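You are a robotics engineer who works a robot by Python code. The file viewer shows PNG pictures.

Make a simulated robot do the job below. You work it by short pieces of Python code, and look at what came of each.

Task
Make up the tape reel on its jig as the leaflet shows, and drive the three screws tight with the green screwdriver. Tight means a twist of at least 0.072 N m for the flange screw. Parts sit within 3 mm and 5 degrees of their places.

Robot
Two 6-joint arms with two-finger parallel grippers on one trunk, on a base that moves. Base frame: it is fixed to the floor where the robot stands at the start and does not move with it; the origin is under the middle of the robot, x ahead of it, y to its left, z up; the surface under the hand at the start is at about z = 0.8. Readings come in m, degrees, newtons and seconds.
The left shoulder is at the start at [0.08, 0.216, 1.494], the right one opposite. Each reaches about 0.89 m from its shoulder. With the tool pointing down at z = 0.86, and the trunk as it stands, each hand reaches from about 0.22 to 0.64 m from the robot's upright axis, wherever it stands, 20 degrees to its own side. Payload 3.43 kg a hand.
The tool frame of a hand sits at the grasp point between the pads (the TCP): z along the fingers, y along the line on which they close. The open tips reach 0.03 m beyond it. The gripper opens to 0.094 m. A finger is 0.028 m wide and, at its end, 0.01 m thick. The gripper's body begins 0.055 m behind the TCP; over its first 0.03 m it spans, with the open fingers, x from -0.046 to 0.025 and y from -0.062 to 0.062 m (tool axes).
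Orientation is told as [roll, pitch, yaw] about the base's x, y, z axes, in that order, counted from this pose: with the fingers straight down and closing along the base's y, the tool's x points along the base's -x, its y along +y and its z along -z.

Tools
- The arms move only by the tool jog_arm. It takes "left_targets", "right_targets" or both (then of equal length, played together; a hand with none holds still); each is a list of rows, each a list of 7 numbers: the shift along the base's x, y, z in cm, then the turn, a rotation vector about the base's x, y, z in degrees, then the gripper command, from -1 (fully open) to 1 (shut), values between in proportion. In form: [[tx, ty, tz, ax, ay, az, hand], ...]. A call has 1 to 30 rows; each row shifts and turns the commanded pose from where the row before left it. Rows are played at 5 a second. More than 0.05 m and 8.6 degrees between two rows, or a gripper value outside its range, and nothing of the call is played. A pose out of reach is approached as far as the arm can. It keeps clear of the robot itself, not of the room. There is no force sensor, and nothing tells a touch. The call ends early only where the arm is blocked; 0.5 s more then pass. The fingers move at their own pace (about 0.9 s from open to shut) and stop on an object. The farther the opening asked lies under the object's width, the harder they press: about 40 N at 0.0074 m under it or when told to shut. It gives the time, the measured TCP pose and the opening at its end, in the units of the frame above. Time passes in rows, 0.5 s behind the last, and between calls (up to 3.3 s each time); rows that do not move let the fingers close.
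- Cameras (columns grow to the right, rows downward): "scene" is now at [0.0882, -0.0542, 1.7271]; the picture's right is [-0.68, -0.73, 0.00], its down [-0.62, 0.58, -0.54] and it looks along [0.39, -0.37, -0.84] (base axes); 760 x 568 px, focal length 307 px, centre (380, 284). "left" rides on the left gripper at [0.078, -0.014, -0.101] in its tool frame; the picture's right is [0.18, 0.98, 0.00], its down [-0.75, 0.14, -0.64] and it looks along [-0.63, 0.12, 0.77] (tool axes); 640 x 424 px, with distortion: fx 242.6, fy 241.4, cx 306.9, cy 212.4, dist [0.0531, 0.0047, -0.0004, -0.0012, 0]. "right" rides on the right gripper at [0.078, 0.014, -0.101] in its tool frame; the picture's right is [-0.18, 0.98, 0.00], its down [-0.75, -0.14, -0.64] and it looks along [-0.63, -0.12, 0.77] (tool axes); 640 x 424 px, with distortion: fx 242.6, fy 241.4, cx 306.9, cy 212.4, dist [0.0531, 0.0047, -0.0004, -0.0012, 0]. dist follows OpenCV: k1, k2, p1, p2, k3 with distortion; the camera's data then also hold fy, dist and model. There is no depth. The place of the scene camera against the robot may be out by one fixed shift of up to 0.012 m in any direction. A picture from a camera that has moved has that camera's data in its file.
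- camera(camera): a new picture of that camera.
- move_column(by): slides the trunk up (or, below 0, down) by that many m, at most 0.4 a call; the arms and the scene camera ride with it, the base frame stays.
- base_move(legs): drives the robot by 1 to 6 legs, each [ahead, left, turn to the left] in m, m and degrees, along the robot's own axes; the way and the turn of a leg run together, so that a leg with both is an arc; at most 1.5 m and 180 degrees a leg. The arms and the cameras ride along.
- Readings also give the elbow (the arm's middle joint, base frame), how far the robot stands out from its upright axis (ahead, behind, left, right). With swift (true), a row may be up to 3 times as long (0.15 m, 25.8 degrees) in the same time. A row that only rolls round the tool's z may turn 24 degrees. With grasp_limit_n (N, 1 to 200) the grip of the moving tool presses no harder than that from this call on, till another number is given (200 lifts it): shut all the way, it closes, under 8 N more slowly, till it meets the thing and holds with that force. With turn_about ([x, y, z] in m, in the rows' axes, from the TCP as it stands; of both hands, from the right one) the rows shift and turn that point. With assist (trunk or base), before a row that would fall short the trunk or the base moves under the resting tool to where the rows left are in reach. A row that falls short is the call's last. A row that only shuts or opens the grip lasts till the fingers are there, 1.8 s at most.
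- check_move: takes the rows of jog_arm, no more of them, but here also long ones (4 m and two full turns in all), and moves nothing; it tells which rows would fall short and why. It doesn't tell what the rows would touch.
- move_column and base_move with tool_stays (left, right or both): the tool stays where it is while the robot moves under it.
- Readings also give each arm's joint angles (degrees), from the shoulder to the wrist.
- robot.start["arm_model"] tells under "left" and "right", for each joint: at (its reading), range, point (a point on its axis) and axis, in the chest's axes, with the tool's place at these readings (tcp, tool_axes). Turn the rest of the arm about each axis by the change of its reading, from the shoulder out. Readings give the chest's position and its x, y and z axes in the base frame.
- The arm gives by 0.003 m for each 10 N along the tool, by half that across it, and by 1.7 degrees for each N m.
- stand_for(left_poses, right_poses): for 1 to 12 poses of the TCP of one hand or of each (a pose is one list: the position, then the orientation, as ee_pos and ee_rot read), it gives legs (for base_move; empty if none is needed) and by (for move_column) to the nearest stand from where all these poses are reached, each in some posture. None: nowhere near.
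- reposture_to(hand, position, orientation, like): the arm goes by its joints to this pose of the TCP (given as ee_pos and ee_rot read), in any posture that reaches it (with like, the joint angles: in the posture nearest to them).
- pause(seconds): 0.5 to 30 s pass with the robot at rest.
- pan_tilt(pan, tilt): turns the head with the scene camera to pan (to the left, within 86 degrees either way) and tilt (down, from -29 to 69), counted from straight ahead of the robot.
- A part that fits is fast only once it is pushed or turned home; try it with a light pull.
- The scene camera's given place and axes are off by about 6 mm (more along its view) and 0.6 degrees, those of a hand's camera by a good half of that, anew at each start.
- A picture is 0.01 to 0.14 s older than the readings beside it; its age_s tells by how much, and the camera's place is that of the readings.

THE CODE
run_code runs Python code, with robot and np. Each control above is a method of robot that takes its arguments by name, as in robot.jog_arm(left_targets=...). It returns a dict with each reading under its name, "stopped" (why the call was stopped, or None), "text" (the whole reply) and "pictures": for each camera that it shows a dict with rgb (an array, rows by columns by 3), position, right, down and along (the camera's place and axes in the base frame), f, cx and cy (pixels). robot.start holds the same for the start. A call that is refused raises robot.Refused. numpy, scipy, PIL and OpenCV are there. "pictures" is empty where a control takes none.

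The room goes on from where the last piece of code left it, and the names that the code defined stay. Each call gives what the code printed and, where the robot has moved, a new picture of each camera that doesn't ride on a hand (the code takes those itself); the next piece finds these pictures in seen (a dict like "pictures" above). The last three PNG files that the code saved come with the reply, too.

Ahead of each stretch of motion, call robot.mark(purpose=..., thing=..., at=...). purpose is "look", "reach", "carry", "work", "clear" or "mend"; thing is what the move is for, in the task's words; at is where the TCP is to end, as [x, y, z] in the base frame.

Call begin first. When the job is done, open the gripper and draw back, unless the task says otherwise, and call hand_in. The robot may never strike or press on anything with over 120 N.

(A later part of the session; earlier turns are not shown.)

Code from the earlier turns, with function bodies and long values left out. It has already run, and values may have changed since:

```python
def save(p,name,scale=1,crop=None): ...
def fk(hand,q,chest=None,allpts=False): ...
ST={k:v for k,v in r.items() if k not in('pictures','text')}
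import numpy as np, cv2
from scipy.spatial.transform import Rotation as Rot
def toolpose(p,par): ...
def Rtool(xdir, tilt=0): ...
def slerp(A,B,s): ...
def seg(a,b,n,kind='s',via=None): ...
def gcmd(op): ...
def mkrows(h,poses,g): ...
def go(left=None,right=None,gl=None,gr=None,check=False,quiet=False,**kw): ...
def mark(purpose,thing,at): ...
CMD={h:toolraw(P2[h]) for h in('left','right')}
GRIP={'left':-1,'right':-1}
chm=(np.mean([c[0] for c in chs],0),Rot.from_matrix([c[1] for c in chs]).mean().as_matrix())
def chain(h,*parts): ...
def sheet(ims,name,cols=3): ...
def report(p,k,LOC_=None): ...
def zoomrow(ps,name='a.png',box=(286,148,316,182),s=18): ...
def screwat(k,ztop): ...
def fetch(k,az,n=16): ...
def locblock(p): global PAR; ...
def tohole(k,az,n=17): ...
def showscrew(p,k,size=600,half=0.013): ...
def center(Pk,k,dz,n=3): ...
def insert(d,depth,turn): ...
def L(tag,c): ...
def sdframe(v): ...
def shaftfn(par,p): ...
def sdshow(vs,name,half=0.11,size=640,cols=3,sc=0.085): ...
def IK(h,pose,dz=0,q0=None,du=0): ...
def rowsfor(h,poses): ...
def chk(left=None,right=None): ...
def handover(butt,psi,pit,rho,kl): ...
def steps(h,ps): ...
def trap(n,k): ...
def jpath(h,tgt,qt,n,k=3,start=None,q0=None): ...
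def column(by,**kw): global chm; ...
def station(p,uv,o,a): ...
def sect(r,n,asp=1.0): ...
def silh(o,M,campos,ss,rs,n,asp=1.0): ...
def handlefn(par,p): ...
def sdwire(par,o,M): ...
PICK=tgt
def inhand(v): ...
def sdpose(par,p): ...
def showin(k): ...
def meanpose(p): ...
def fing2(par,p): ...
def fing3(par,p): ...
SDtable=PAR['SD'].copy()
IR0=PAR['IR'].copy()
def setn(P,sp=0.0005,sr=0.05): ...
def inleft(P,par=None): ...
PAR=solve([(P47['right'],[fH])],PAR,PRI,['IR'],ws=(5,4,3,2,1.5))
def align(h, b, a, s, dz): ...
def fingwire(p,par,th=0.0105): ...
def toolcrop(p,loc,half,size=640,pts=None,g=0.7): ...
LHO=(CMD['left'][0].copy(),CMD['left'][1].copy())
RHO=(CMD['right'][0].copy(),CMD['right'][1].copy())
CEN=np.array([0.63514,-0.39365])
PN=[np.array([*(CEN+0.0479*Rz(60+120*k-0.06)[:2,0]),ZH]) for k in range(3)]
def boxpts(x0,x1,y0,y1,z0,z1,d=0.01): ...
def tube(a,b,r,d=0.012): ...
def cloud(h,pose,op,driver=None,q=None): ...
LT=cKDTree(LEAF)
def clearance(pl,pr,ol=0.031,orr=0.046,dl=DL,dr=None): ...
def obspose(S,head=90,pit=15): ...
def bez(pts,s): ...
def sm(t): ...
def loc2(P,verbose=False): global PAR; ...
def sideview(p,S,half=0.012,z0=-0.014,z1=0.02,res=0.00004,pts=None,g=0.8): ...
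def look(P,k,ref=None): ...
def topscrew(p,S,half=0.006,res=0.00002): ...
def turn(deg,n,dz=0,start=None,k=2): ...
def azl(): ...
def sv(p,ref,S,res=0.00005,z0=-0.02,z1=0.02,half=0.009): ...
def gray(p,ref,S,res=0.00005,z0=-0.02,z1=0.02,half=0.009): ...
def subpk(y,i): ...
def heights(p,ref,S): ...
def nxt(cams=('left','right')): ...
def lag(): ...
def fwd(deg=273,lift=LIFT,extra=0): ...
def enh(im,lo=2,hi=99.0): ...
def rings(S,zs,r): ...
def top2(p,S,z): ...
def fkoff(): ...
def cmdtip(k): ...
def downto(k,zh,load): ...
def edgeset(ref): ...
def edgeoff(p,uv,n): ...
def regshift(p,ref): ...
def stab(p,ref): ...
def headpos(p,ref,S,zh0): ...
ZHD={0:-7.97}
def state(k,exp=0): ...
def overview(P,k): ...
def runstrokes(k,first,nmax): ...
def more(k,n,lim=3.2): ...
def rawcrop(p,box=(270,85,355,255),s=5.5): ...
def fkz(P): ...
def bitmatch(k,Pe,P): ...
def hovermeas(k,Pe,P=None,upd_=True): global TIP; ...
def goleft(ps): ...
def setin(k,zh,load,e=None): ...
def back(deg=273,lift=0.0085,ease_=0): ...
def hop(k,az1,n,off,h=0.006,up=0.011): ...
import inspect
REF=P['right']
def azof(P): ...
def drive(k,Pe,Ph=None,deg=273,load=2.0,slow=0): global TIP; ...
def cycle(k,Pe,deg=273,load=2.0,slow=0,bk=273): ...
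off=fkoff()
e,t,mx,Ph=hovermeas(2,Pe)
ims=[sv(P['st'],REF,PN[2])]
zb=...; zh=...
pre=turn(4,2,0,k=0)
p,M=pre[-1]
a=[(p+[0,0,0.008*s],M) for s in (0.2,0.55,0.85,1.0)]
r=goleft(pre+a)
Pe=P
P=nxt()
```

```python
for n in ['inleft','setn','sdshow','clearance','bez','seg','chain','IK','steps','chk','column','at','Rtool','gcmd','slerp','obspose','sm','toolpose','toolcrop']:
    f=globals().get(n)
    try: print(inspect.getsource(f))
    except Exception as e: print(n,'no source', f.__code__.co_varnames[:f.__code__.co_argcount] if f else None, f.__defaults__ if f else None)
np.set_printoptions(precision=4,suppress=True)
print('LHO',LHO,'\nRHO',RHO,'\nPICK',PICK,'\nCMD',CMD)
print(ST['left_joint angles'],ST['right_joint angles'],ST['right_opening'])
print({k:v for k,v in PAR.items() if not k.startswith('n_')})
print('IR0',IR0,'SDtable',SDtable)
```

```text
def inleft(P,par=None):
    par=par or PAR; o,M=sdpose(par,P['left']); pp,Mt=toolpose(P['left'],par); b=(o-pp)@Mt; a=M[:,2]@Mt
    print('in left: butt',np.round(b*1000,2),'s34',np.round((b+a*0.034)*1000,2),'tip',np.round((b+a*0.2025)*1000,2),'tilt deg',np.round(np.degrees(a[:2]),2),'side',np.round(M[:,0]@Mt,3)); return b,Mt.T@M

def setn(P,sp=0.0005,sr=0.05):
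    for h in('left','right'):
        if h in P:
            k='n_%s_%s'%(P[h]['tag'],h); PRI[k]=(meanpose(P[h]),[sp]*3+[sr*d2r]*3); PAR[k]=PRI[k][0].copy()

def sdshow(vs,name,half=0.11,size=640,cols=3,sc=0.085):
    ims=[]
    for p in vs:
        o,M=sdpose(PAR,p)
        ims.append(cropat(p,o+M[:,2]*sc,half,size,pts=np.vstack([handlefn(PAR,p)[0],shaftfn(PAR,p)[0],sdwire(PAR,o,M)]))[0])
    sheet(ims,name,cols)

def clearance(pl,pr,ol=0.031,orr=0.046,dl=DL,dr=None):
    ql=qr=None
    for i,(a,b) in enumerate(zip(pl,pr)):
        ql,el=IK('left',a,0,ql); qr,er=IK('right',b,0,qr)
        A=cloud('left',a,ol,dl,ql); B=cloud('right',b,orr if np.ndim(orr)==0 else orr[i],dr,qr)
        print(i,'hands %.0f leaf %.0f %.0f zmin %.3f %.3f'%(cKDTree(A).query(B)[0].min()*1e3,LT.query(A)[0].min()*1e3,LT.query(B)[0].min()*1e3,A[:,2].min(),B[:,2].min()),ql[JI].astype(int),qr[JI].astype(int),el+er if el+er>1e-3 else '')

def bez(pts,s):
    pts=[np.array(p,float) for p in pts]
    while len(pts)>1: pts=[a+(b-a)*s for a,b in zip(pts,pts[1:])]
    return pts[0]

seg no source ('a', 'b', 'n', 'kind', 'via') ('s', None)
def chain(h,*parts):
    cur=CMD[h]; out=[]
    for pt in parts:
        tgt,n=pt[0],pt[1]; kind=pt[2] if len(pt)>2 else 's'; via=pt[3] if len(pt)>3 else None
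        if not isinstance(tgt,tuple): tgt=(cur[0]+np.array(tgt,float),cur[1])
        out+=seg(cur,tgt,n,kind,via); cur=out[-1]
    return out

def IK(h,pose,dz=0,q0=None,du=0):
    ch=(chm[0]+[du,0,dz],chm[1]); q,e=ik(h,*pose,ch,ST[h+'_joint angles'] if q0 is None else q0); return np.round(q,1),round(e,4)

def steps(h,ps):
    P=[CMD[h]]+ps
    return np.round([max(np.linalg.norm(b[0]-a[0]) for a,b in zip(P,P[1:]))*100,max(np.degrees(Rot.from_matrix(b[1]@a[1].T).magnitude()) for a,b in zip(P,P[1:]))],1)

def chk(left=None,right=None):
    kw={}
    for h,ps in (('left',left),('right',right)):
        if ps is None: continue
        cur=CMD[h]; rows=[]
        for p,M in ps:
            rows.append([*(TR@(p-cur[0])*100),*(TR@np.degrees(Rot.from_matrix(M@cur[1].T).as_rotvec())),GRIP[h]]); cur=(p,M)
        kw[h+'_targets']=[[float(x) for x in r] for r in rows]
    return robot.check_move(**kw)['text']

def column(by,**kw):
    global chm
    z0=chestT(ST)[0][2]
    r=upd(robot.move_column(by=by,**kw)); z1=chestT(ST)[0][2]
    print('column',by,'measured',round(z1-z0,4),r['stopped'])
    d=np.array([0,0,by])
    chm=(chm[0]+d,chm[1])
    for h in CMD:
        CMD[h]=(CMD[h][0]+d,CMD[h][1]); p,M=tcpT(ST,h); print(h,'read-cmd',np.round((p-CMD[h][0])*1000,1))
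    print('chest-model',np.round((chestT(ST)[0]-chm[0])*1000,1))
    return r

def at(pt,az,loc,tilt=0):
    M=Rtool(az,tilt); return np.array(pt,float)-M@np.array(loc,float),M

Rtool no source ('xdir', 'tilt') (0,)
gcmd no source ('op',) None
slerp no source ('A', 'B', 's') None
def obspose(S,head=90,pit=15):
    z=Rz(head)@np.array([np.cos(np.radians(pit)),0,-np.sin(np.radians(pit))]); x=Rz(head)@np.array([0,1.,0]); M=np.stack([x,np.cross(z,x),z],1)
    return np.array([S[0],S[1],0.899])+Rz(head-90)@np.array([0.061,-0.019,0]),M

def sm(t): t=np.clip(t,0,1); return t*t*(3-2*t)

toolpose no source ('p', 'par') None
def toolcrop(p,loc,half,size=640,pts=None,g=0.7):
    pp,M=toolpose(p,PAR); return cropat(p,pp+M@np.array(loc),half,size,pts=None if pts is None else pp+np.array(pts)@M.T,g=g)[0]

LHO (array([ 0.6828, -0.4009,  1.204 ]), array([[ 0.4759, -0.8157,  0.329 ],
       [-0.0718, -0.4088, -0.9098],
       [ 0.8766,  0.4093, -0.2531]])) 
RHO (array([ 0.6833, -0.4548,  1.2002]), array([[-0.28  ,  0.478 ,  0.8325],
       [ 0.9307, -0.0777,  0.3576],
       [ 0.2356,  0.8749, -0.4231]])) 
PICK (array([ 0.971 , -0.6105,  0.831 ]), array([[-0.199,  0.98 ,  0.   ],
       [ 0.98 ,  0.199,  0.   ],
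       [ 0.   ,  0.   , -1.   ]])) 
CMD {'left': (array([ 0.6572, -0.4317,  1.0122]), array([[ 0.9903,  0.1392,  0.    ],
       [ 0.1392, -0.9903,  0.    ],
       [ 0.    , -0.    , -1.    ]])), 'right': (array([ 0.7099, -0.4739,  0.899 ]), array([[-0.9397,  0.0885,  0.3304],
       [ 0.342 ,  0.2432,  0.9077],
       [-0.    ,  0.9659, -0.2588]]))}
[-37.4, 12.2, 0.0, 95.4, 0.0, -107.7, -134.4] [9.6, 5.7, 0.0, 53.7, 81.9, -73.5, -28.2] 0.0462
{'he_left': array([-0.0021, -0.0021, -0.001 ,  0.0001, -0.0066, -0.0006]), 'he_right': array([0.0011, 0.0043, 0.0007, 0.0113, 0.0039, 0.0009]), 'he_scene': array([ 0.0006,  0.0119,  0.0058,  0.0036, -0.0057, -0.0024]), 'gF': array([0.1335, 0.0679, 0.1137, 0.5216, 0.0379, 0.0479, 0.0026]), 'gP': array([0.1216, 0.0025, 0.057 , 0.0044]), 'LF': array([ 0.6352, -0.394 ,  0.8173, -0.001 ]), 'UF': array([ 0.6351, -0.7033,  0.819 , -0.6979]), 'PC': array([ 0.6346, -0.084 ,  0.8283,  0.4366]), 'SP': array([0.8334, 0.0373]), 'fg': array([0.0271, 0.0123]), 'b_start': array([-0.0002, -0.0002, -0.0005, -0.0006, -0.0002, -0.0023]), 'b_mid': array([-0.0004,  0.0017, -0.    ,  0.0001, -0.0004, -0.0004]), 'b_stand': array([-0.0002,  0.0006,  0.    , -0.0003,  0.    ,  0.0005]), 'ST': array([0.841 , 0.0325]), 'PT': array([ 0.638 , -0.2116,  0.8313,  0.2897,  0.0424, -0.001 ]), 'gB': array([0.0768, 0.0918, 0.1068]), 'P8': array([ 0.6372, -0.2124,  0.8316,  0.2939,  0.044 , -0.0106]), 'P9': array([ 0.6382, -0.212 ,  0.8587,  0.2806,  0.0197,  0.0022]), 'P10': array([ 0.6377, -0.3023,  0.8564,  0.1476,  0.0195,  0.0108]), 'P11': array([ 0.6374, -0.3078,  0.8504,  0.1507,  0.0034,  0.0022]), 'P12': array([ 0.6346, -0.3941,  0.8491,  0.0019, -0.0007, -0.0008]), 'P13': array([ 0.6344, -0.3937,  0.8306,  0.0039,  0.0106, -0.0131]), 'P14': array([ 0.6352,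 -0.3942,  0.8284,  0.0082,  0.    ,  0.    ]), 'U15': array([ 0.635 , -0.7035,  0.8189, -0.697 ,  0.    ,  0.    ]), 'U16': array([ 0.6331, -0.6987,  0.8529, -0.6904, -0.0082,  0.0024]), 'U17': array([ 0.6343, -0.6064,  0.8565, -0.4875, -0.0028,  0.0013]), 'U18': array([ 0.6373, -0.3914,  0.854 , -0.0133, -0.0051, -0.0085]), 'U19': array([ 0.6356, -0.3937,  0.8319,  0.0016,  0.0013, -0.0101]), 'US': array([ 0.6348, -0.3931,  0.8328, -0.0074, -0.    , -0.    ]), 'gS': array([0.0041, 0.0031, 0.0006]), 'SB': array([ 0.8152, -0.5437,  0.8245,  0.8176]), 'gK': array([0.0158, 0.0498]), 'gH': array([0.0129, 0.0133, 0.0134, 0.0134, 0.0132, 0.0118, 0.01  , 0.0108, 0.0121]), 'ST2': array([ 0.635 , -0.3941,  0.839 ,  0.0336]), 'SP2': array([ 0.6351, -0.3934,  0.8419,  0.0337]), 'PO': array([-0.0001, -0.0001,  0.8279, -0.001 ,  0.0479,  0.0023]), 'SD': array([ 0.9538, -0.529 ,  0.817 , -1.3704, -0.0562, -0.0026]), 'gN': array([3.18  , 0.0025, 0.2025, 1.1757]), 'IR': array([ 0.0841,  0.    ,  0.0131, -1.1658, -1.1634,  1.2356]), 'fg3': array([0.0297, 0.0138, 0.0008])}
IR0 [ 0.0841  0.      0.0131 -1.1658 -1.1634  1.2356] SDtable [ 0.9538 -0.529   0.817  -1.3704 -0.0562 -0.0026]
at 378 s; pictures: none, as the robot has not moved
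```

```python
ims=[]
L1=[(65,0),(68,0),(57,0),(69,0),(71,0),(70,0)]; L2=[(114,2),(117,2),(120,2),(116,2),(124,2),(115,2)]
for i,k in L1+L2:
    Q=globals()['P%d'%i]; im=sideview(Q['right'],PN[k],half=0.006,z0=-0.008,z1=0.011,res=0.00004)
    im=(255*(im/255.)**0.45).astype(np.uint8); cv2.putText(im,'%.0f'%(azof(Q)%90),(200,40),0,0.9,(0,255,0),2); ims.append(im)
sheet(ims,'a.png',6)
Mh=Rtool(300); p0,M0=CMD['left']; th=(300-azl())
zr=RHO[1][:,2]
def rzt(a): return Rot.from_euler('z',a,degrees=True).as_matrix()
print(np.abs(Mh@rzt(th)-M0).max())
N=30
def mkpaths(back_=0.06):
    pl=[];pr=[]; o,Mo=CMD['right']
    tl=trap(N,6); trr=trap(N,4); tro=trap(N-4,4)
    for i in range(N):
        s=tl[i]; so=sm((i+1-2)/(N-2)); sr=tro[min(i,N-5)]
        p=bez([p0,p0+[0,0,0.04],LHO[0]+zr*0.05+[0,0.03,-0.06],LHO[0]+zr*0.03,LHO[0]],s)
        pl.append((p,slerp(Mh,LHO[1],so)@rzt(th*(1-sr))))
        s=trr[i]
        pr.append((bez([o,o-0.13*Mo[:,2]+[0,0,0.02],(0.66,-0.62,1.06),RHO[0]-zr*(back_+0.04)+[0,-0.05,0],RHO[0]-zr*back_],s),slerp(Mo,RHO[1],sm((i+1)/N))))
    return pl,pr
pl,pr=mkpaths()
print(steps('left',pl),steps('right',pr))
clearance(pl,pr)
```

```text
7.882583474838611e-15
[ 1.2 14.5] [1.8 2.7]
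0 hands 35 leaf 169 111 zmin 0.843 0.855 [ -37   12   95    0 -107 -131] [ 10   5  53  81 -74 -28] 
1 hands 37 leaf 169 116 zmin 0.845 0.858 [ -37   12   95    0 -108 -126] [ 11   4  55  80 -75 -26] 
2 hands 39 leaf 169 123 zmin 0.848 0.864 [ -37   12   96    0 -108 -118] [ 13   3  58  80 -76 -25] 
3 hands 41 leaf 169 134 zmin 0.852 0.871 [ -36   12   97    0 -108 -108] [ 15   1  62  78 -77 -22] 
4 hands 46 leaf 169 148 zmin 0.858 0.882 [ -36   11   98    1 -108  -95] [ 18   0  67  77 -79 -20] 
5 hands 54 leaf 168 163 zmin 0.865 0.893 [ -34   11  100    3 -108  -82] [ 20  -2  71  76 -81 -17] 
6 hands 63 leaf 167 177 zmin 0.874 0.906 [ -33   10  102    4 -108  -69] [ 22  -4  76  76 -82 -13] 
7 hands 73 leaf 167 191 zmin 0.884 0.919 [ -31   10  104    6 -108  -56] [ 24  -6  81  75 -82 -10] 
8 hands 82 leaf 166 204 zmin 0.895 0.933 [ -29    9  106    9 -108  -43] [ 26  -8  86  74 -83  -6] 
9 hands 90 leaf 166 217 zmin 0.906 0.948 [ -27    9  108   11 -107  -30] [ 27 -10  91  74 -83  -3] 
10 hands 96 leaf 166 229 zmin 0.919 0.964 [ -25    8  110   14 -106  -17] [ 28 -12  96  73 -83   0] 
11 hands 101 leaf 167 241 zmin 0.932 0.980 [ -23    8  112   17 -106   -4] [ 29 -14 101  73 -82   4] 
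12 hands 107 leaf 168 253 zmin 0.947 0.997 [ -21    7  113   21 -104    8] [ 29 -16 106  72 -81   9] 
13 hands 110 leaf 170 264 zmin 0.962 1.014 [ -19    7  115   24 -103   21] [ 30 -18 111  71 -80  13] 
14 hands 111 leaf 174 275 zmin 0.978 1.032 [ -17    6  116   28 -101   34] [ 29 -20 115  69 -78  18] 
15 hands 112 leaf 178 285 zmin 0.994 1.050 [ -15    5  117   32 -100   48] [ 28 -22 120  68 -77  22] 
16 hands 111 leaf 183 295 zmin 1.011 1.067 [-13   5 118  35 -98  61] [ 27 -24 125  66 -75  27] 
17 hands 108 leaf 189 304 zmin 1.029 1.084 [-11   4 119  39 -96  74] [ 25 -26 129  63 -72  32] 
18 hands 105 leaf 196 313 zmin 1.046 1.101 [-10   3 120  42 -93  88] [ 23 -27 134  60 -70  38] 
19 hands 101 leaf 204 321 zmin 1.063 1.117 [ -9   2 120  45 -91 101] [ 20 -29 138  56 -67  44] 
20 hands 96 leaf 212 328 zmin 1.079 1.122 [ -8   1 121  48 -89 114] [ 16 -30 141  51 -65  50] 
21 hands 89 leaf 221 334 zmin 1.095 1.125 [ -8   0 121  51 -86 127] [ 11 -31 144  45 -62  58] 
22 hands 79 leaf 230 339 zmin 1.094 1.127 [ -7   0 122  53 -84 137] [  6 -31 147  40 -59  64] 0.0178
23 hands 69 leaf 238 342 zmin 1.093 1.128 [ -7  -1 122  55 -81 145] [  3 -32 147  39 -55  67] 0.0845
24 hands 59 leaf 246 344 zmin 1.093 1.129 [ -7  -2 123  57 -79 150] [ -1 -32 147  35 -50  71] 0.1334
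25 hands 49 leaf 252 344 zmin 1.092 1.129 [ -7  -3 123  59 -77 152] [ -6 -32 147  28 -46  78] 0.1616
26 hands 40 leaf 257 342 zmin 1.092 1.128 [ -7  -4 123  60 -76 151] [-12 -31 147  19 -44  86] 0.1684
27 hands 32 leaf 260 340 zmin 1.091 1.126 [ -7  -4 123  62 -74 151] [-16 -31 147  12 -44  93] 0.1627
28 hands 27 leaf 263 338 zmin 1.091 1.124 [ -7  -5 123  62 -73 150] [-18 -30 147   7 -45  98] 0.153
29 hands 25 leaf 264 337 zmin 1.091 1.123 [ -8  -5 123  63 -73 150] [-19 -29 147   5 -45 100] 0.1459
at 378 s; pictures: a.png
```

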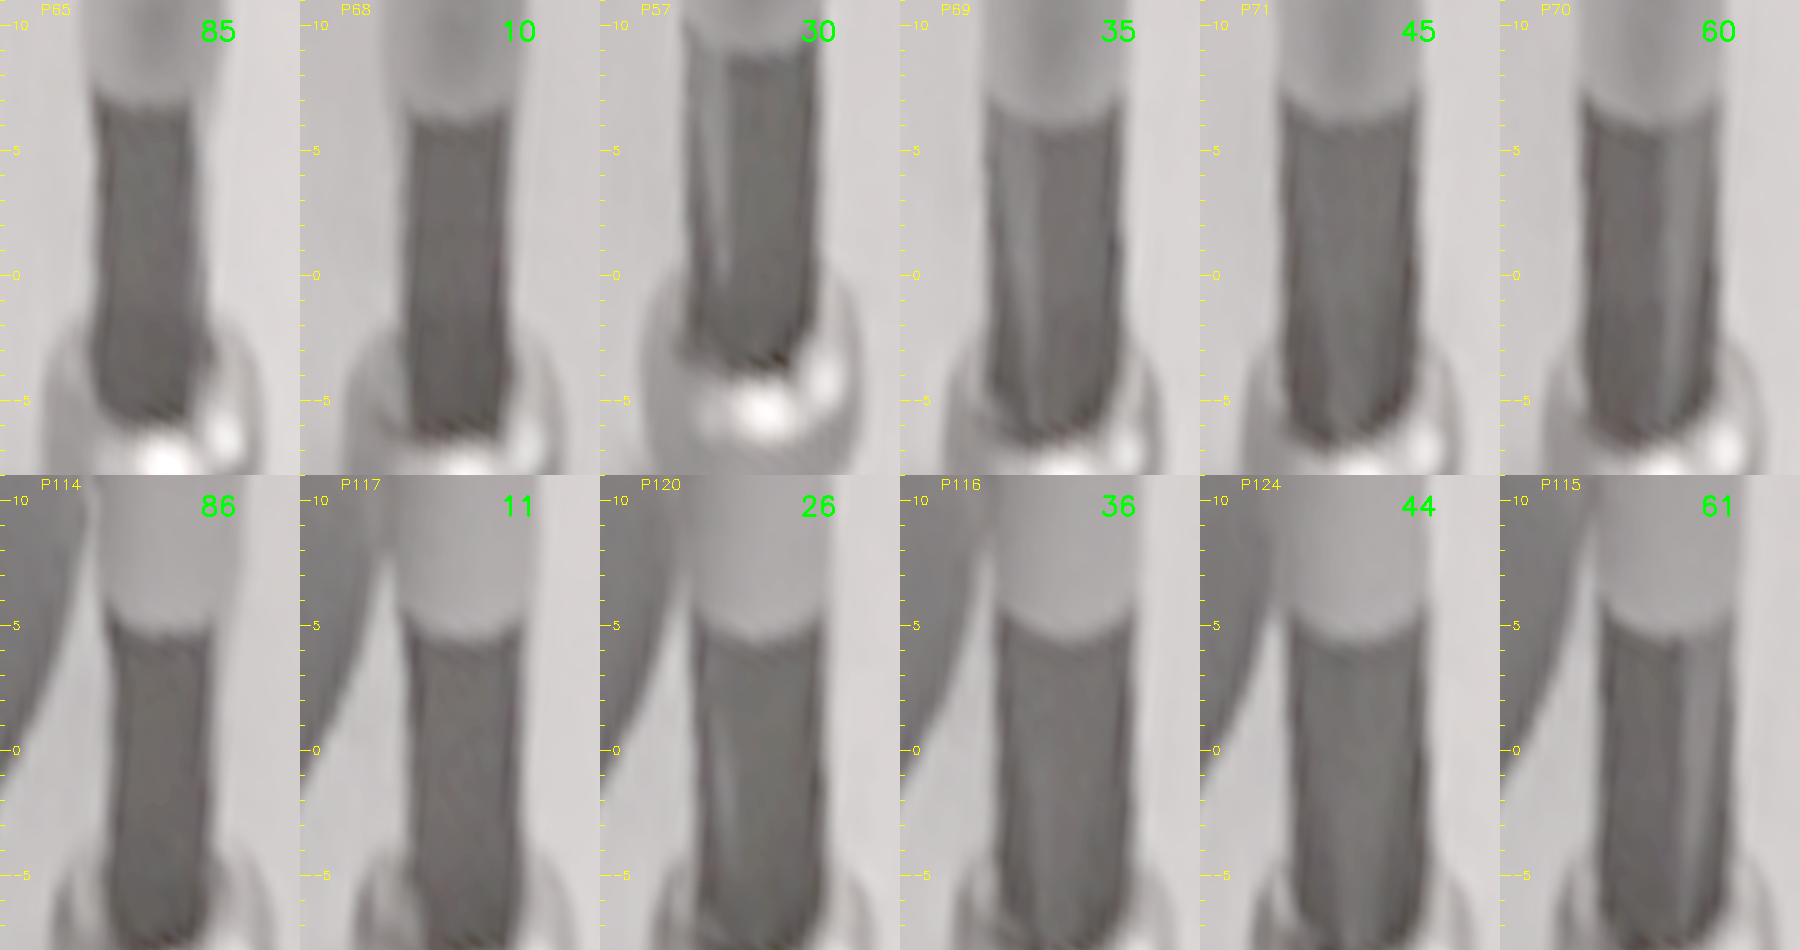

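```python
N=26
def mkpaths(gap=0.05):
    pl=[];pr=[]; o,Mo=CMD['right']
    tl=trap(N,6); trr=trap(N,4); tro=trap(N-2,3)
    for i in range(N):
        s=tl[i]; so=sm((i+1-2)/(N-2)); sr=tro[min(i,N-3)]
        p=bez([p0,p0+[0,0,0.04],LHO[0]+zr*0.06+[0,0.03,-0.06],LHO[0]+zr*(gap+0.025),LHO[0]+zr*gap],s)
        pl.append((p,slerp(Mh,LHO[1],so)@rzt(th*(1-sr))))
        s=trr[i]
        pr.append((bez([o,o-0.09*Mo[:,2]+[0,0,0.02],(0.68,-0.58,1.08),RHO[0]-zr*0.02+[0,-0.04,0],RHO[0]],s),slerp(Mo,RHO[1],sm((i+1)/N))))
    return pl,pr
pl,pr=mkpaths()
print(steps('left',pl),steps('right',pr))
clearance(pl,pr)
print(chk(pl,pr)[:900])
print(np.round((LHO[0]-RHO[0])@RHO[1]*1000,1), np.round(RHO[1].T@LHO[1],3))
```

```text
[ 1.4 15.4] [1.9 3.1]
0 hands 35 leaf 169 111 zmin 0.843 0.855 [ -37   12   95    0 -107 -131] [ 10   5  53  81 -74 -28] 
1 hands 36 leaf 169 115 zmin 0.846 0.858 [ -37   12   95    0 -108 -124] [ 11   4  55  81 -74 -26] 
2 hands 39 leaf 169 122 zmin 0.849 0.864 [ -37   12   96    0 -108 -113] [ 12   3  59  80 -75 -24] 
3 hands 39 leaf 169 131 zmin 0.854 0.873 [ -36   12   97    1 -108 -100] [ 14   1  63  79 -76 -21] 
4 hands 42 leaf 168 144 zmin 0.861 0.886 [ -35   11   99    2 -108  -86] [ 16  -1  69  78 -77 -18] 
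5 hands 46 leaf 166 156 zmin 0.870 0.900 [ -33   11  101    4 -108  -73] [ 18  -3  74  77 -77 -14] 
6 hands 52 leaf 164 169 zmin 0.881 0.916 [ -31   10  103    6 -108  -59] [ 19  -5  80  76 -77  -9] 
7 hands 59 leaf 162 181 zmin 0.893 0.933 [ -29   10  106    9 -107  -46] [ 20  -8  86  75 -77  -5] 
8 hands 65 leaf 160 193 zmin 0.906 0.951 [ -26    9  108   12 -107  -33] [ 21 -10  91  75 -76   0] 
9 hands 71 leaf 158 204 zmin 0.920 0.969 [ -24    9  109   15 -106  -20] [ 21 -12  97  73 -74   4] 
10 hands 75 leaf 157 215 zmin 0.935 0.988 [ -21    8  111   19 -104   -6] [ 20 -14 102  72 -73  10] 
11 hands 80 leaf 156 225 zmin 0.952 1.008 [ -18    8  112   24 -103    6] [ 20 -16 108  70 -71  15] 
12 hands 82 leaf 156 234 zmin 0.969 1.027 [ -15    8  113   28 -101   20] [ 18 -18 113  67 -68  21] 
13 hands 83 leaf 157 243 zmin 0.987 1.046 [-13   7 113  32 -99  33] [ 16 -20 118  64 -66  28] 
14 hands 82 leaf 160 251 zmin 1.005 1.064 [-11   7 114  37 -97  47] [ 14 -21 122  60 -63  35] 
15 hands 80 leaf 164 258 zmin 1.024 1.082 [ -9   6 114  41 -94  60] [ 11 -22 127  55 -60  42] 
16 hands 77 leaf 168 265 zmin 1.043 1.098 [ -7   6 114  45 -92  74] [  7 -23 130  49 -58  50] 
17 hands 72 leaf 174 270 zmin 1.061 1.106 [ -6   5 114  49 -89  87] [  3 -23 134  42 -56  59] 
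18 hands 66 leaf 181 275 zmin 1.078 1.107 [ -5   4 114  52 -86 101] [  0 -23 136  35 -54  68] 
19 hands 60 leaf 188 279 zmin 1.093 1.106 [ -4   3 114  55 -84 114] [ -5 -22 139  27 -54  76] 
20 hands 47 leaf 195 281 zmin 1.095 1.106 [ -4   2 114  58 -81 127] [ -9 -21 140  20 -54  84] 
21 hands 37 leaf 201 283 zmin 1.094 1.104 [ -4   1 114  61 -79 137] [-14 -20 141  13 -55  91] 
22 hands 29 leaf 206 282 zmin 1.093 1.103 [ -4   0 114  63 -77 143] [-17 -19 141   8 -56  96] 
23 hands 22 leaf 210 282 zmin 1.092 1.102 [ -4   0 114  64 -76 145] [-19 -19 141   5 -57 100] 
24 hands 18 leaf 213 281 zmin 1.092 1.102 [ -4   0 114  65 -75 145] [-20 -18 140   3 -57 102] 
25 hands 16 leaf 214 280 zmin 1.091 1.102 [ -4   0 114  66 -75 145] [-21 -18 140   2 -57 103] 
every row is in reach
[51.2 -1.1 17.3] [[ 0.006 -0.056 -0.998]
 [ 1.    -0.     0.006]
 [-0.    -0.998  0.056]]
at 378 s; pictures: scene
```

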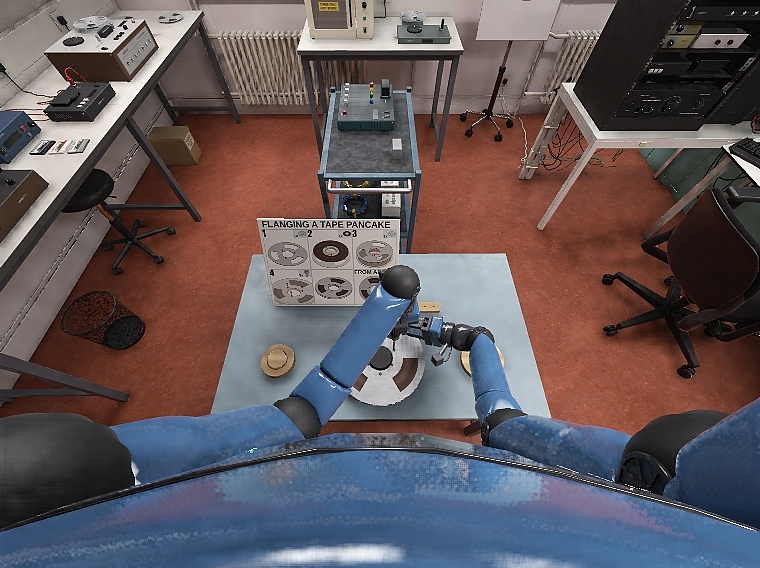

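```python
mark('carry','green screwdriver (to the right hand, to be put back)',pl[-1][0])
r=go(left=pl,right=pr,swift=True)
P=nxt(); save(P['right'],'b.png'); save(P['left'],'c.png')
for h in ('left','right'):
    p,M=fk(h,ST[h+'_joint angles'],chm); print(h,np.round((p-CMD[h][0])*1000,1),np.round(np.degrees(Rot.from_matrix(M@CMD[h][1].T).as_rotvec()),2),ST[h+'_joint angles'],ST[h+'_opening'])
```

```text
left t 383.1 read-cmd mm [-0.6 -1.6 -1.3] deg [0.24 0.4  0.  ] open 0.03 q [-4.1, -0.4, 0.0, 114.6, 65.8, -75.4, 145.8]
right t 383.1 read-cmd mm [-0.8 -1.1 -1.1] deg [-0.27  0.11  0.  ] open 0.0462 q [-21.5, -18.2, 0.0, 141.0, 1.8, -58.0, 103.1]
left [-0.6 -0.5  1.9] [ 0.22  0.3  -0.03] [-4.1, -0.4, 0.0, 114.6, 65.8, -75.4, 145.8] 0.03
right [-0.4  0.3  1.6] [-0.31  0.02 -0.02] [-21.5, -18.2, 0.0, 141.0, 1.8, -58.0, 103.1] 0.0462
at 383 s; pictures: scene, b.png, c.png
```

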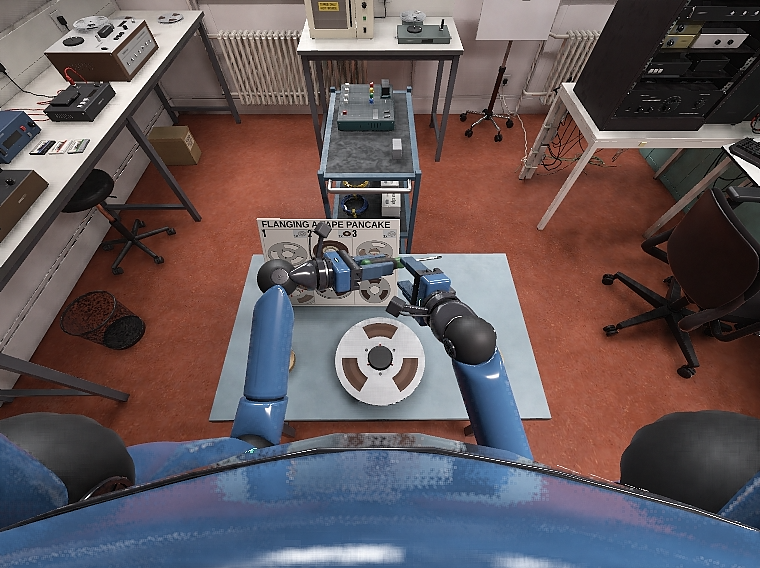

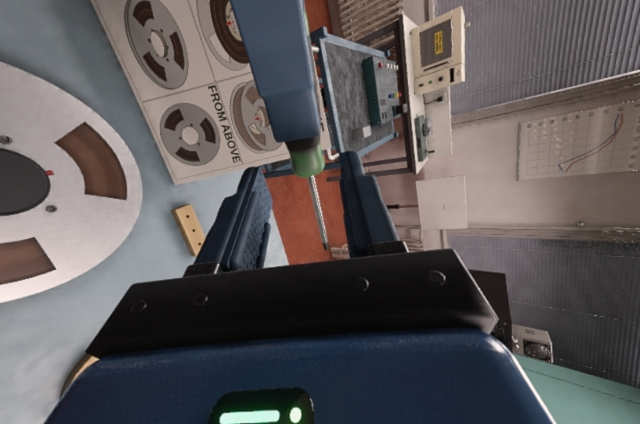

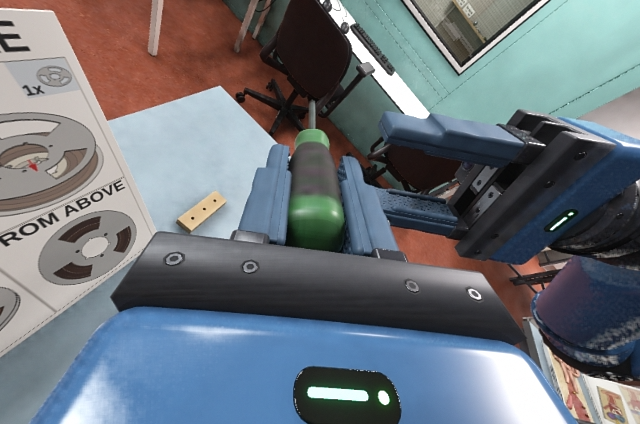

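```python
setn(P,0.0008,0.06)
o,Mi=inhand(PAR['IR']); print('IR',o,Mi)
# driver as the left holds it
Mrel=(RHO[1]@Mi); Ml=LHO[1].T@Mrel   # driver axes in left tool at the first hand-over
print('axes in left then',np.round(Ml,3))
tip=np.array([0.0015,0.0023,0.170]); butt=np.array([-0.0003,0,-0.0325]); a=(tip-butt)/np.linalg.norm(tip-butt)
Ml2=Rot.from_rotvec(np.cross(Ml[:,2],a)).as_matrix()@Ml
pl_,Ml_=toolpose(P['left'],PAR); pr_,Mr_=toolpose(P['right'],PAR)
ob=(pl_+Ml_@butt-pr_)@Mr_; Mb=Mr_.T@Ml_@Ml2
print('predicted in right',np.round(ob*1000,1),np.round(Mb,3))
PAR['IR2']=np.r_[ob,Rot.from_matrix(Mb).as_rotvec()]
print(np.abs(inhand(PAR['IR2'])[1]-Mb).max())
for h in ('left','right'): P[h]['sd']=('IR2',P['right'])
sdshow([P['left'],P['right']],'a.png',half=0.1,size=800,cols=2,sc=0.1)
```

```text
IR [0.0841 0.     0.0131] [[ 0.002  -0.06   -0.9982]
 [ 1.     -0.      0.002 ]
 [-0.0001 -0.9982  0.06  ]]
axes in left then [[ 1.    -0.    -0.004]
 [-0.     1.    -0.004]
 [ 0.004  0.004  1.   ]]
predicted in right [83.6 -1.3 64.6] [[ 0.006 -0.049 -0.999]
 [ 1.     0.002  0.006]
 [ 0.002 -0.999  0.049]]
8.881784197001252e-16
at 383 s; pictures: a.png
```

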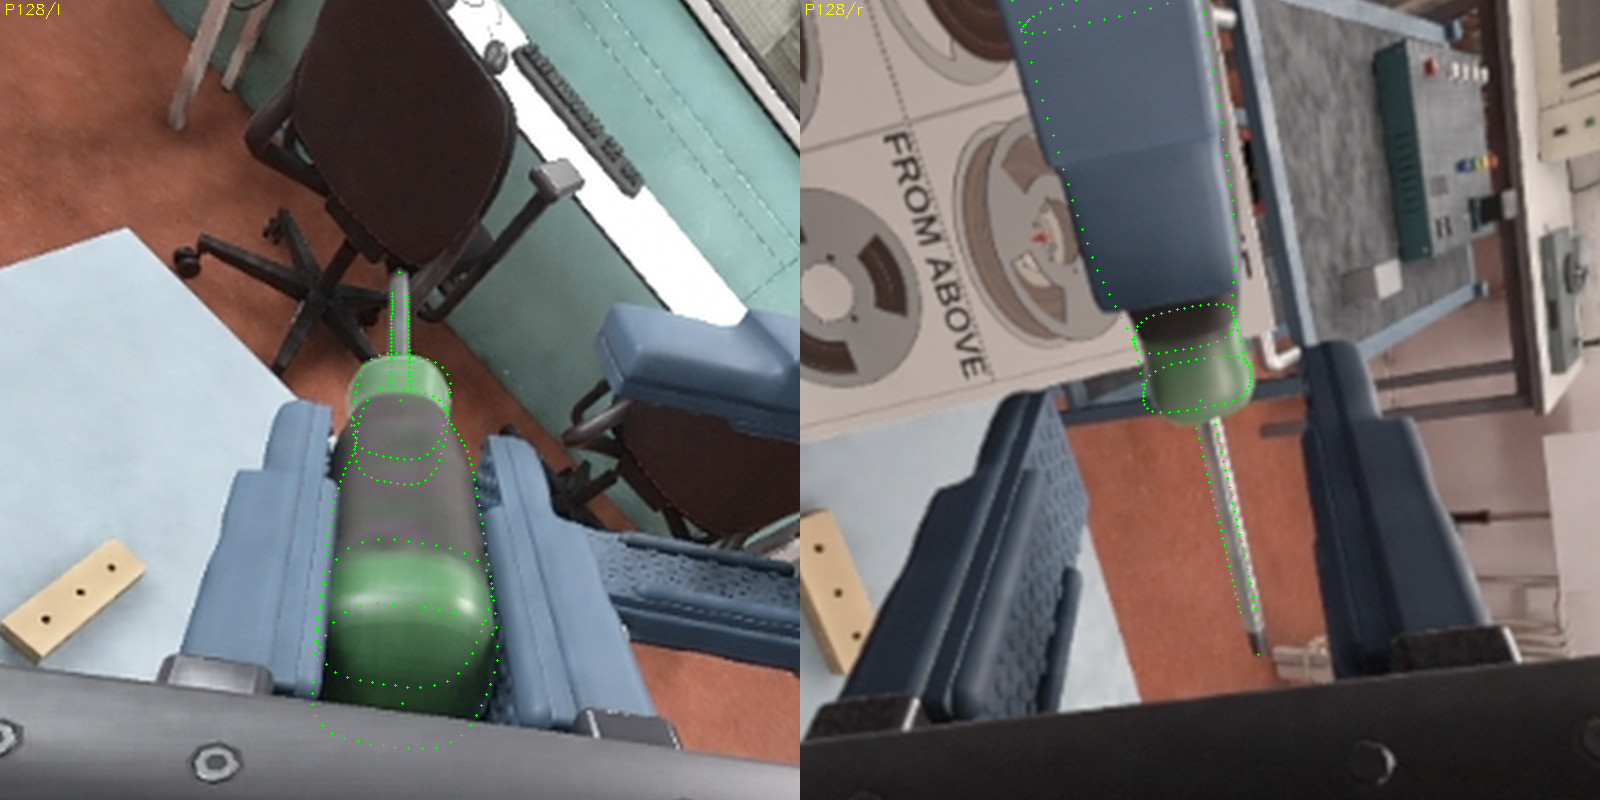

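```python
import dis
ins=list(dis.get_instructions(go))
print(' '.join(str(i.argrepr) if i.argrepr else i.opname for i in ins if i.opname not in('PRECALL','RESUME','PUSH_NULL','CACHE'))[:2500])
print(GRIP, gcmd(0.046), gcmd(0.05))
print(' '.join(str(i.argrepr) if i.argrepr else i.opname for i in dis.get_instructions(seg))[:900])
```

```text
BUILD_MAP a left to L1 mkrows + NULL 'left' left, gl CALL a 'left_targets' STORE_SUBSCR right to L2 mkrows + NULL 'right' right, gr CALL a 'right_targets' STORE_SUBSCR check TO_BOOL to L5 print + NULL 'max step' a values + NULL|self CALL GET_ITER v SWAP BUILD_LIST SWAP GET_ITER to L4 v np round + NULL|self max + NULL <code object <genexpr> at 0x7f0e97b936d0, file "<string>", line 37> MAKE_FUNCTION v GET_ITER CALL CALL 2 CALL np round + NULL|self max + NULL <code object <genexpr> at 0x7f0e97b935a0, file "<string>", line 37> MAKE_FUNCTION v GET_ITER CALL CALL 2 CALL len + NULL v CALL BUILD_TUPLE LIST_APPEND to L3 END_FOR POP_TOP SWAP v CALL POP_TOP print + NULL robot check_move () BUILD_MAP a DICT_MERGE CALL_FUNCTION_EX 'text' BINARY_SUBSCR CALL POP_TOP None upd + NULL robot jog_arm () BUILD_MAP a DICT_MERGE kw DICT_MERGE CALL_FUNCTION_EX CALL r 'left' left BUILD_TUPLE 'right' right BUILD_TUPLE BUILD_TUPLE GET_ITER to L8 UNPACK_SEQUENCE h, ps ps to L7 to L6 ps -1 BINARY_SUBSCR 0 BINARY_SUBSCR copy + NULL|self CALL ps -1 BINARY_SUBSCR 1 BINARY_SUBSCR copy + NULL|self CALL BUILD_TUPLE CMD h STORE_SUBSCR a, h '_targets' + BINARY_SUBSCR -1 BINARY_SUBSCR 6 BINARY_SUBSCR GRIP h STORE_SUBSCR to L6 END_FOR POP_TOP r 'stopped' BINARY_SUBSCR TO_BOOL to L9 print + NULL 'STOPPED' r 'stopped' BINARY_SUBSCR r 'text' BINARY_SUBSCR CALL POP_TOP quiet TO_BOOL to L12 ('left', 'right') GET_ITER to L11 h tcpT + NULL r, h CALL UNPACK_SEQUENCE p, M print +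 NULL h 't' r 'time' BINARY_SUBSCR 'read-cmd mm' np round + NULL|self p CMD h BINARY_SUBSCR 0 BINARY_SUBSCR - 1000 * 1 CALL 'deg' np round + NULL|self np degrees + NULL|self Rot from_matrix + NULL|self M CMD h BINARY_SUBSCR 1 BINARY_SUBSCR T @ CALL as_rotvec + NULL|self CALL CALL 2 CALL 'open' r, h '_opening' + BINARY_SUBSCR 'q' r, h '_joint angles' + BINARY_SUBSCR CALL POP_TOP to L10 END_FOR POP_TOP r RETURN_VALUE SWAP POP_TOP SWAP v RERAISE
{'left': 1.0, 'right': 0.021276595744680882} 0.021276595744680882 -0.06382978723404253
RESUME BUILD_LIST out ease + NULL n, kind CALL GET_ITER to L10 s via to L2 a 0 BINARY_SUBSCR b 0 BINARY_SUBSCR a 0 BINARY_SUBSCR - s * + p to L9 np array + NULL|self a 0 BINARY_SUBSCR CALL BUILD_LIST via GET_ITER v SWAP BUILD_LIST SWAP GET_ITER to L4 v np array + NULL|self v float CALL LIST_APPEND to L3 END_FOR POP_TOP SWAP v + np array + NULL|self b 0 BINARY_SUBSCR CALL BUILD_LIST + C len + NULL C CALL 1 bool(>) to L8 range + NULL len + NULL C CALL 1 - CALL GET_ITER i SWAP BUILD_LIST SWAP GET_ITER to L7 i, C i BINARY_SUBSCR 1 s - * C, i 1 + BINARY_SUBSCR s * + LIST_APPEND to L6 END_FOR POP_TOP C i len + NULL C CALL 1 bool(>) to L8 to L5 C 0 BINARY_SUBSCR p out append + NULL|self p slerp + NULL a 1 BINARY_SUBSCR b 1 BINARY_SUBSCR s CALL BUILD_TUPLE CALL POP_TOP to L1 END_FOR POP_TOP out RETURN_VALUE SWAP POP_TOP SWAP v RERAISE SWAP POP_TOP SWAP i RERAISE
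at 383 s; pictures: none, as the robot has not moved
```

```python
d=RHO[1]@np.array([0.0003,0.0008,-0.0513])
pl=chain('left',(d,6)); pl+= [pl[-1]]*4
pr=[CMD['right']]*10
gr=[gcmd(0.046)]*6+[1.0]*4
print(np.round(mkrows('right',pr,gr),2)[4:8])
mark('carry','green screwdriver (into the right hand)',pl[-1][0])
r=go(left=pl,right=pr,gr=gr)
P=nxt(); save(P['right'],'b.png'); save(P['left'],'c.png')
```

```text
[[0.   0.   0.   0.   0.   0.   0.02]
 [0.   0.   0.   0.   0.   0.   0.02]
 [0.   0.   0.   0.   0.   0.   1.  ]
 [0.   0.   0.   0.   0.   0.   1.  ]]
left t 386.1 read-cmd mm [-0.5 -1.1 -0.9] deg [0.43 0.37 0.05] open 0.03 q [-8.2, -5.2, 0.0, 124.0, 62.4, -74.2, 151.7]
right t 386.1 read-cmd mm [-0.9 -1.  -0.9] deg [-0.27  0.11  0.  ] open 0.0279 q [-21.5, -18.3, 0.0, 141.0, 1.9, -58.0, 103.1]
at 386 s; pictures: scene, b.png, c.png
```

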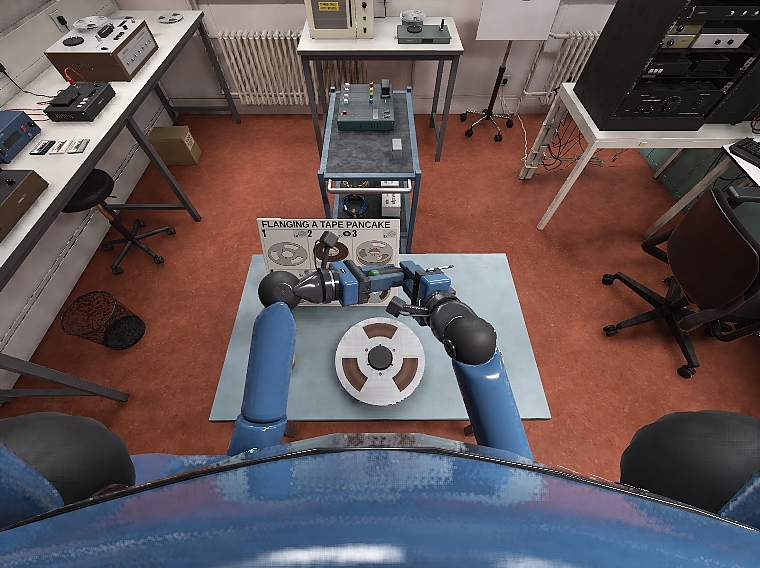

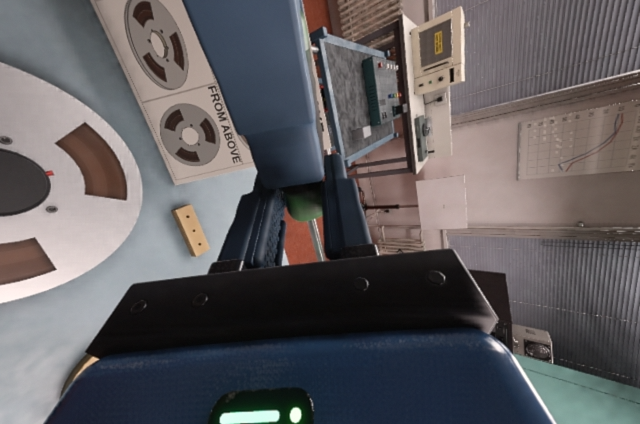

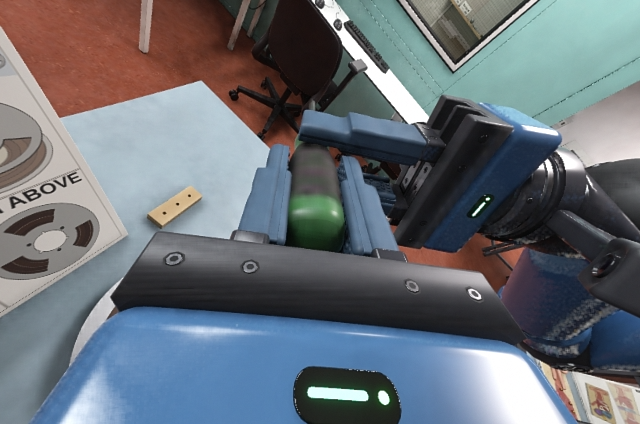

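```python
L0=CMD['left']; zl=L0[1][:,2]
for dd in [(-0.085,[0,0,0]),(-0.13,[0,0.03,0.04]),(-0.12,[0,0.08,0.08]),(-0.11,[0.0,0.12,0.10])]:
    pose=(L0[0]+zl*dd[0]+dd[1],L0[1]); q,e=IK('left',pose); X=cloud('left',pose,0.05,None,q)-[0,0,0.29]
    J=fk('left',q,chm,True)[2]
    ont=X[X[:,0]>0.44]
    print(np.round(pose[0],3),q,e,'zmin all %.3f over table %.3f'%(X[:,2].min(),ont[:,2].min()),'leaf %.0f'%(LT.query(X)[0].min()*1e3),'elbow',np.round(J[3]-[0,0,0.29],3),'to reel %.0f'%(1e3*np.hypot(np.clip(np.linalg.norm(X[:,:2]-CEN[:2],axis=1)-0.134,0,None),X[:,2]-0.842).min()))
for z in (0.29,0.32,0.34,0.37,0.39): print(z,IK('right',(PICK[0]+[0,0,z],PICK[1])))
print(chm, {k:v for k,v in ST.items() if 'out' in k or 'elbow' in k})
```

```text
[ 0.654 -0.324  1.227] [  7.5  -8.6   0.  130.9  71.  -87.7 149.4] 0.0 zmin all 0.803 over table 0.868 leaf 168 elbow [ 0.301 -0.175  0.85 ] to reel 46
[ 0.639 -0.253  1.278] [  22.8   -3.     0.   136.2   81.  -102.   156.9] 0.0 zmin all 0.808 over table 0.872 leaf 205 elbow [ 0.335 -0.165  0.85 ] to reel 112
[ 0.643 -0.212  1.316] [  29.9    4.6    0.   136.1   88.1 -107.5  164.1] 0.0 zmin all 0.818 over table 0.856 leaf 220 elbow [ 0.376 -0.14   0.856] to reel 155
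[ 0.646 -0.181  1.333] [  34.4    9.4    0.   133.9   92.6 -110.3  167. ] 0.0 zmin all 0.827 over table 0.837 leaf 226 elbow [ 0.397 -0.118  0.862] to reel 179
0.29 (array([  0.5,  61.3,   0. ,  28.9,   0. , -90.2,  77.9]), np.float64(0.0))
0.32 (array([  0.5,  60.5,   0. ,  35.9,   0. , -96.4,  77.9]), np.float64(0.0))
0.34 (array([  0.5,  60.6,   0. ,  39.1,   0. , -99.8,  77.9]), np.float64(0.0))
0.37 (array([   0.5,   61.6,    0. ,   42.6,    0. , -104.2,   77.9]), np.float64(0.0))
0.39 (array([   0.5,   62.5,    0. ,   44.3,    0. , -106.8,   77.9]), np.float64(0.0))
(array([ 0.2384, -0.388 ,  1.5036]), array([[ 1.    ,  0.0016,  0.0001],
       [-0.0016,  1.    ,  0.    ],
       [-0.0001, -0.    ,  1.    ]])) {'left_elbow': [0.2405, -0.2761, 1.1354], 'right_elbow': [0.0093, -0.68, 1.1444], "left joints allow a turn about the tool's z of": [320.0, -20.0], "right joints allow a turn about the tool's z of": [70.0, -270.0], 'stands out': [0.485, 0.387, 0.367, 0.374]}
at 386 s; pictures: none, as the robot has not moved
```

```python
LW=(L0[0]-zl*0.13+[0,0.03,0.04],L0[1])
PRE=(PICK[0]+[0,0,0.29+0.05],PICK[1])
pl=[L0]*3+seg(L0,LW,11,'s',[L0[0]-zl*0.11,L0[0]-zl*0.12]); 
pr=[CMD['right']]*8+seg(CMD['right'],PRE,19,'s',[(0.80,-0.585,1.20)])
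pl+=[pl[-1]]*(len(pr)-len(pl))
print(len(pl),steps('left',pl),steps('right',pr))
o,Mi=inhand(PAR['IR'])
clearance(pl,pr,ol=0.05,orr=0.028,dl=None,dr=(o,Mi[:,2]))
print(chk(pl,pr)[:600])
for i in range(0,14): 
    b=(pr[i][0]+pr[i][1]@o-pl[i][0])@pl[i][1]; print(i,np.round(b*1000,1),end='; ')
```

```text
27 [2.5 0. ] [2.7 5.3]
0 hands 5 leaf 271 265 zmin 1.091 1.102 [ -8  -5 123  62 -73 150] [-21 -18 140   2 -57 103] 
1 hands 5 leaf 271 265 zmin 1.091 1.102 [ -8  -5 123  62 -73 150] [-21 -18 140   2 -57 103] 
2 hands 5 leaf 271 265 zmin 1.091 1.102 [ -8  -5 123  62 -73 150] [-21 -18 140   2 -57 103] 
3 hands 9 leaf 274 265 zmin 1.091 1.102 [ -6  -5 124  63 -74 150] [-21 -18 140   2 -57 103] 
4 hands 9 leaf 282 265 zmin 1.092 1.102 [ -3  -6 126  65 -77 150] [-21 -18 140   2 -57 103] 
5 hands 9 leaf 292 265 zmin 1.092 1.102 [  0  -7 128  67 -81 149] [-21 -18 140   2 -57 103] 
6 hands 15 leaf 302 265 zmin 1.093 1.102 [  5  -8 130  69 -86 149] [-21 -18 140   2 -57 103] 
7 hands 36 leaf 312 265 zmin 1.093 1.102 [  9  -8 131  72 -90 149] [-21 -18 140   2 -57 103] 
8 hands 57 leaf 320 265 zmin 1.094 1.101 [ 13  -7 133  74 -93 150] [-20 -17 140   2 -58 102] 
9 hands 78 leaf 327 264 zmin 1.095 1.100 [ 16  -7 134  76 -96 151] [-18 -16 140   4 -61 100] 
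10 hands 91 leaf 333 261 zmin 1.096 1.098 [ 19  -5 134  77 -98 153] [-16 -14 140   7 -65  98] 
11 hands 109 leaf 338 255 zmin 1.097 1.097 [  20   -4  135   79 -100  155] [-12 -11 139   9 -71  95] 
12 hands 127 leaf 342 245 zmin 1.098 1.097 [  22   -3  136   80 -101  156] [ -9  -7 137  11 -77  93] 
13 hands 145 leaf 344 232 zmin 1.098 1.099 [  22   -3  136   81 -102  156] [ -6  -2 135  13 -84  92] 
14 hands 162 leaf 344 219 zmin 1.098 1.104 [  22   -3  136   81 -102  156] [ -3   3 131  14 -91  90] 
15 hands 181 leaf 344 204 zmin 1.098 1.111 [  22   -3  136   81 -102  156] [ -2   8 126  14 -97  89] 
16 hands 202 leaf 344 190 zmin 1.098 1.122 [  22   -3  136   81 -102  156] [   0   14  120   13 -102   87] 
17 hands 225 leaf 344 176 zmin 1.098 1.135 [  22   -3  136   81 -102  156] [   0   20  113   12 -105   85] 
18 hands 246 leaf 344 161 zmin 1.098 1.150 [  22   -3  136   81 -102  156] [   0   25  105   10 -108   84] 
19 hands 264 leaf 344 144 zmin 1.098 1.148 [  22   -3  136   81 -102  156] [   1   31   96    8 -109   82] 
20 hands 265 leaf 344 128 zmin 1.098 1.147 [  22   -3  136   81 -102  156] [   1   36   87    6 -110   81] 
21 hands 263 leaf 344 116 zmin 1.098 1.145 [  22   -3  136   81 -102  156] [   1   41   77    5 -109   79] 
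22 hands 261 leaf 344 107 zmin 1.098 1.143 [  22   -3  136   81 -102  156] [   0   46   67    3 -108   79] 
23 hands 261 leaf 344 101 zmin 1.098 1.141 [  22   -3  136   81 -102  156] [   0   51   58    1 -105   78] 
24 hands 263 leaf 344 98 zmin 1.098 1.139 [  22   -3  136   81 -102  156] [   0   55   49    0 -103   78] 
25 hands 265 leaf 344 96 zmin 1.098 1.137 [  22   -3  136   81 -102  156] [   0   59   42    0 -100   77] 
26 hands 266 leaf 344 96 zmin 1.098 1.137 [  22   -3  136   81 -102  156] [  0  60  39   0 -99  77] 
every row is in reach
0 [  0.5   1.1 -32.7]; 1 [  0.5   1.1 -32.7]; 2 [  0.5   1.1 -32.7]; 3 [  0.5   1.1 -25.7]; 4 [ 0.5  1.1 -7.2]; 5 [ 0.4  1.1 17.2]; 6 [-0.3  1.  42.3]; 7 [-2.1  0.8 64.7]; 8 [-4.7 -0.5 85.7]; 9 [ -7.7  -3.5 108. ]; 10 [-10.8  -8.3 132.2]; 11 [-12.9 -14.8 157.7]; 12 [-12.4 -22.8 182.7]; 13 [ -7.7 -32.2 204.7];
at 386 s; pictures: scene
```

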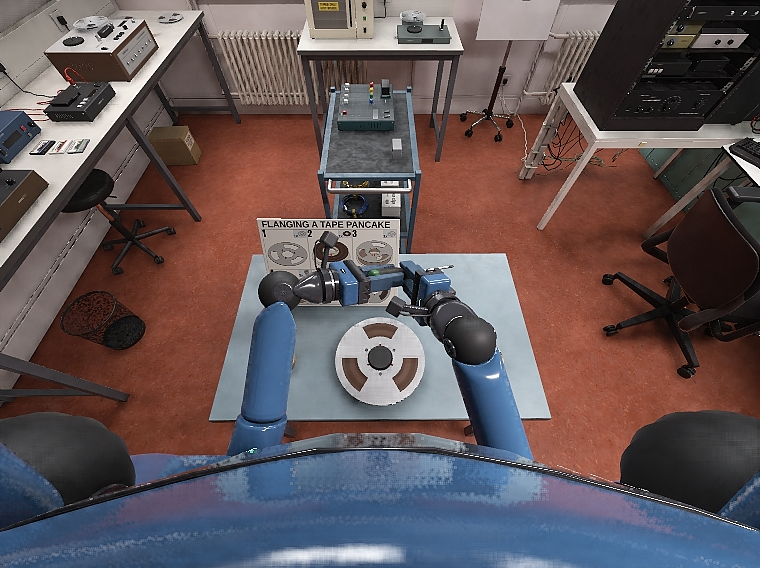

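```python
mark('carry','green screwdriver (back to its place)',PRE[0])
r=go(left=pl[1:],right=pr[1:],gl=[gcmd(0.052)]*(len(pl)-1))
P=nxt(); save(P['right'],'b.png'); save(P['left'],'c.png')
```

```text
left t 392.4 read-cmd mm [-0.9  0.1 -0.5] deg [-0.16  0.36 -0.2 ] open 0.0518 q [22.9, -2.8, 0.0, 136.3, 81.3, -102.3, 157.5]
right t 392.4 read-cmd mm [-1.4 -0.5 -2.3] deg [-0.02  0.1   0.12] open 0.0279 q [0.5, 60.3, 0.0, 40.0, -0.2, -100.3, 77.9]
at 392 s; pictures: scene, b.png, c.png
```

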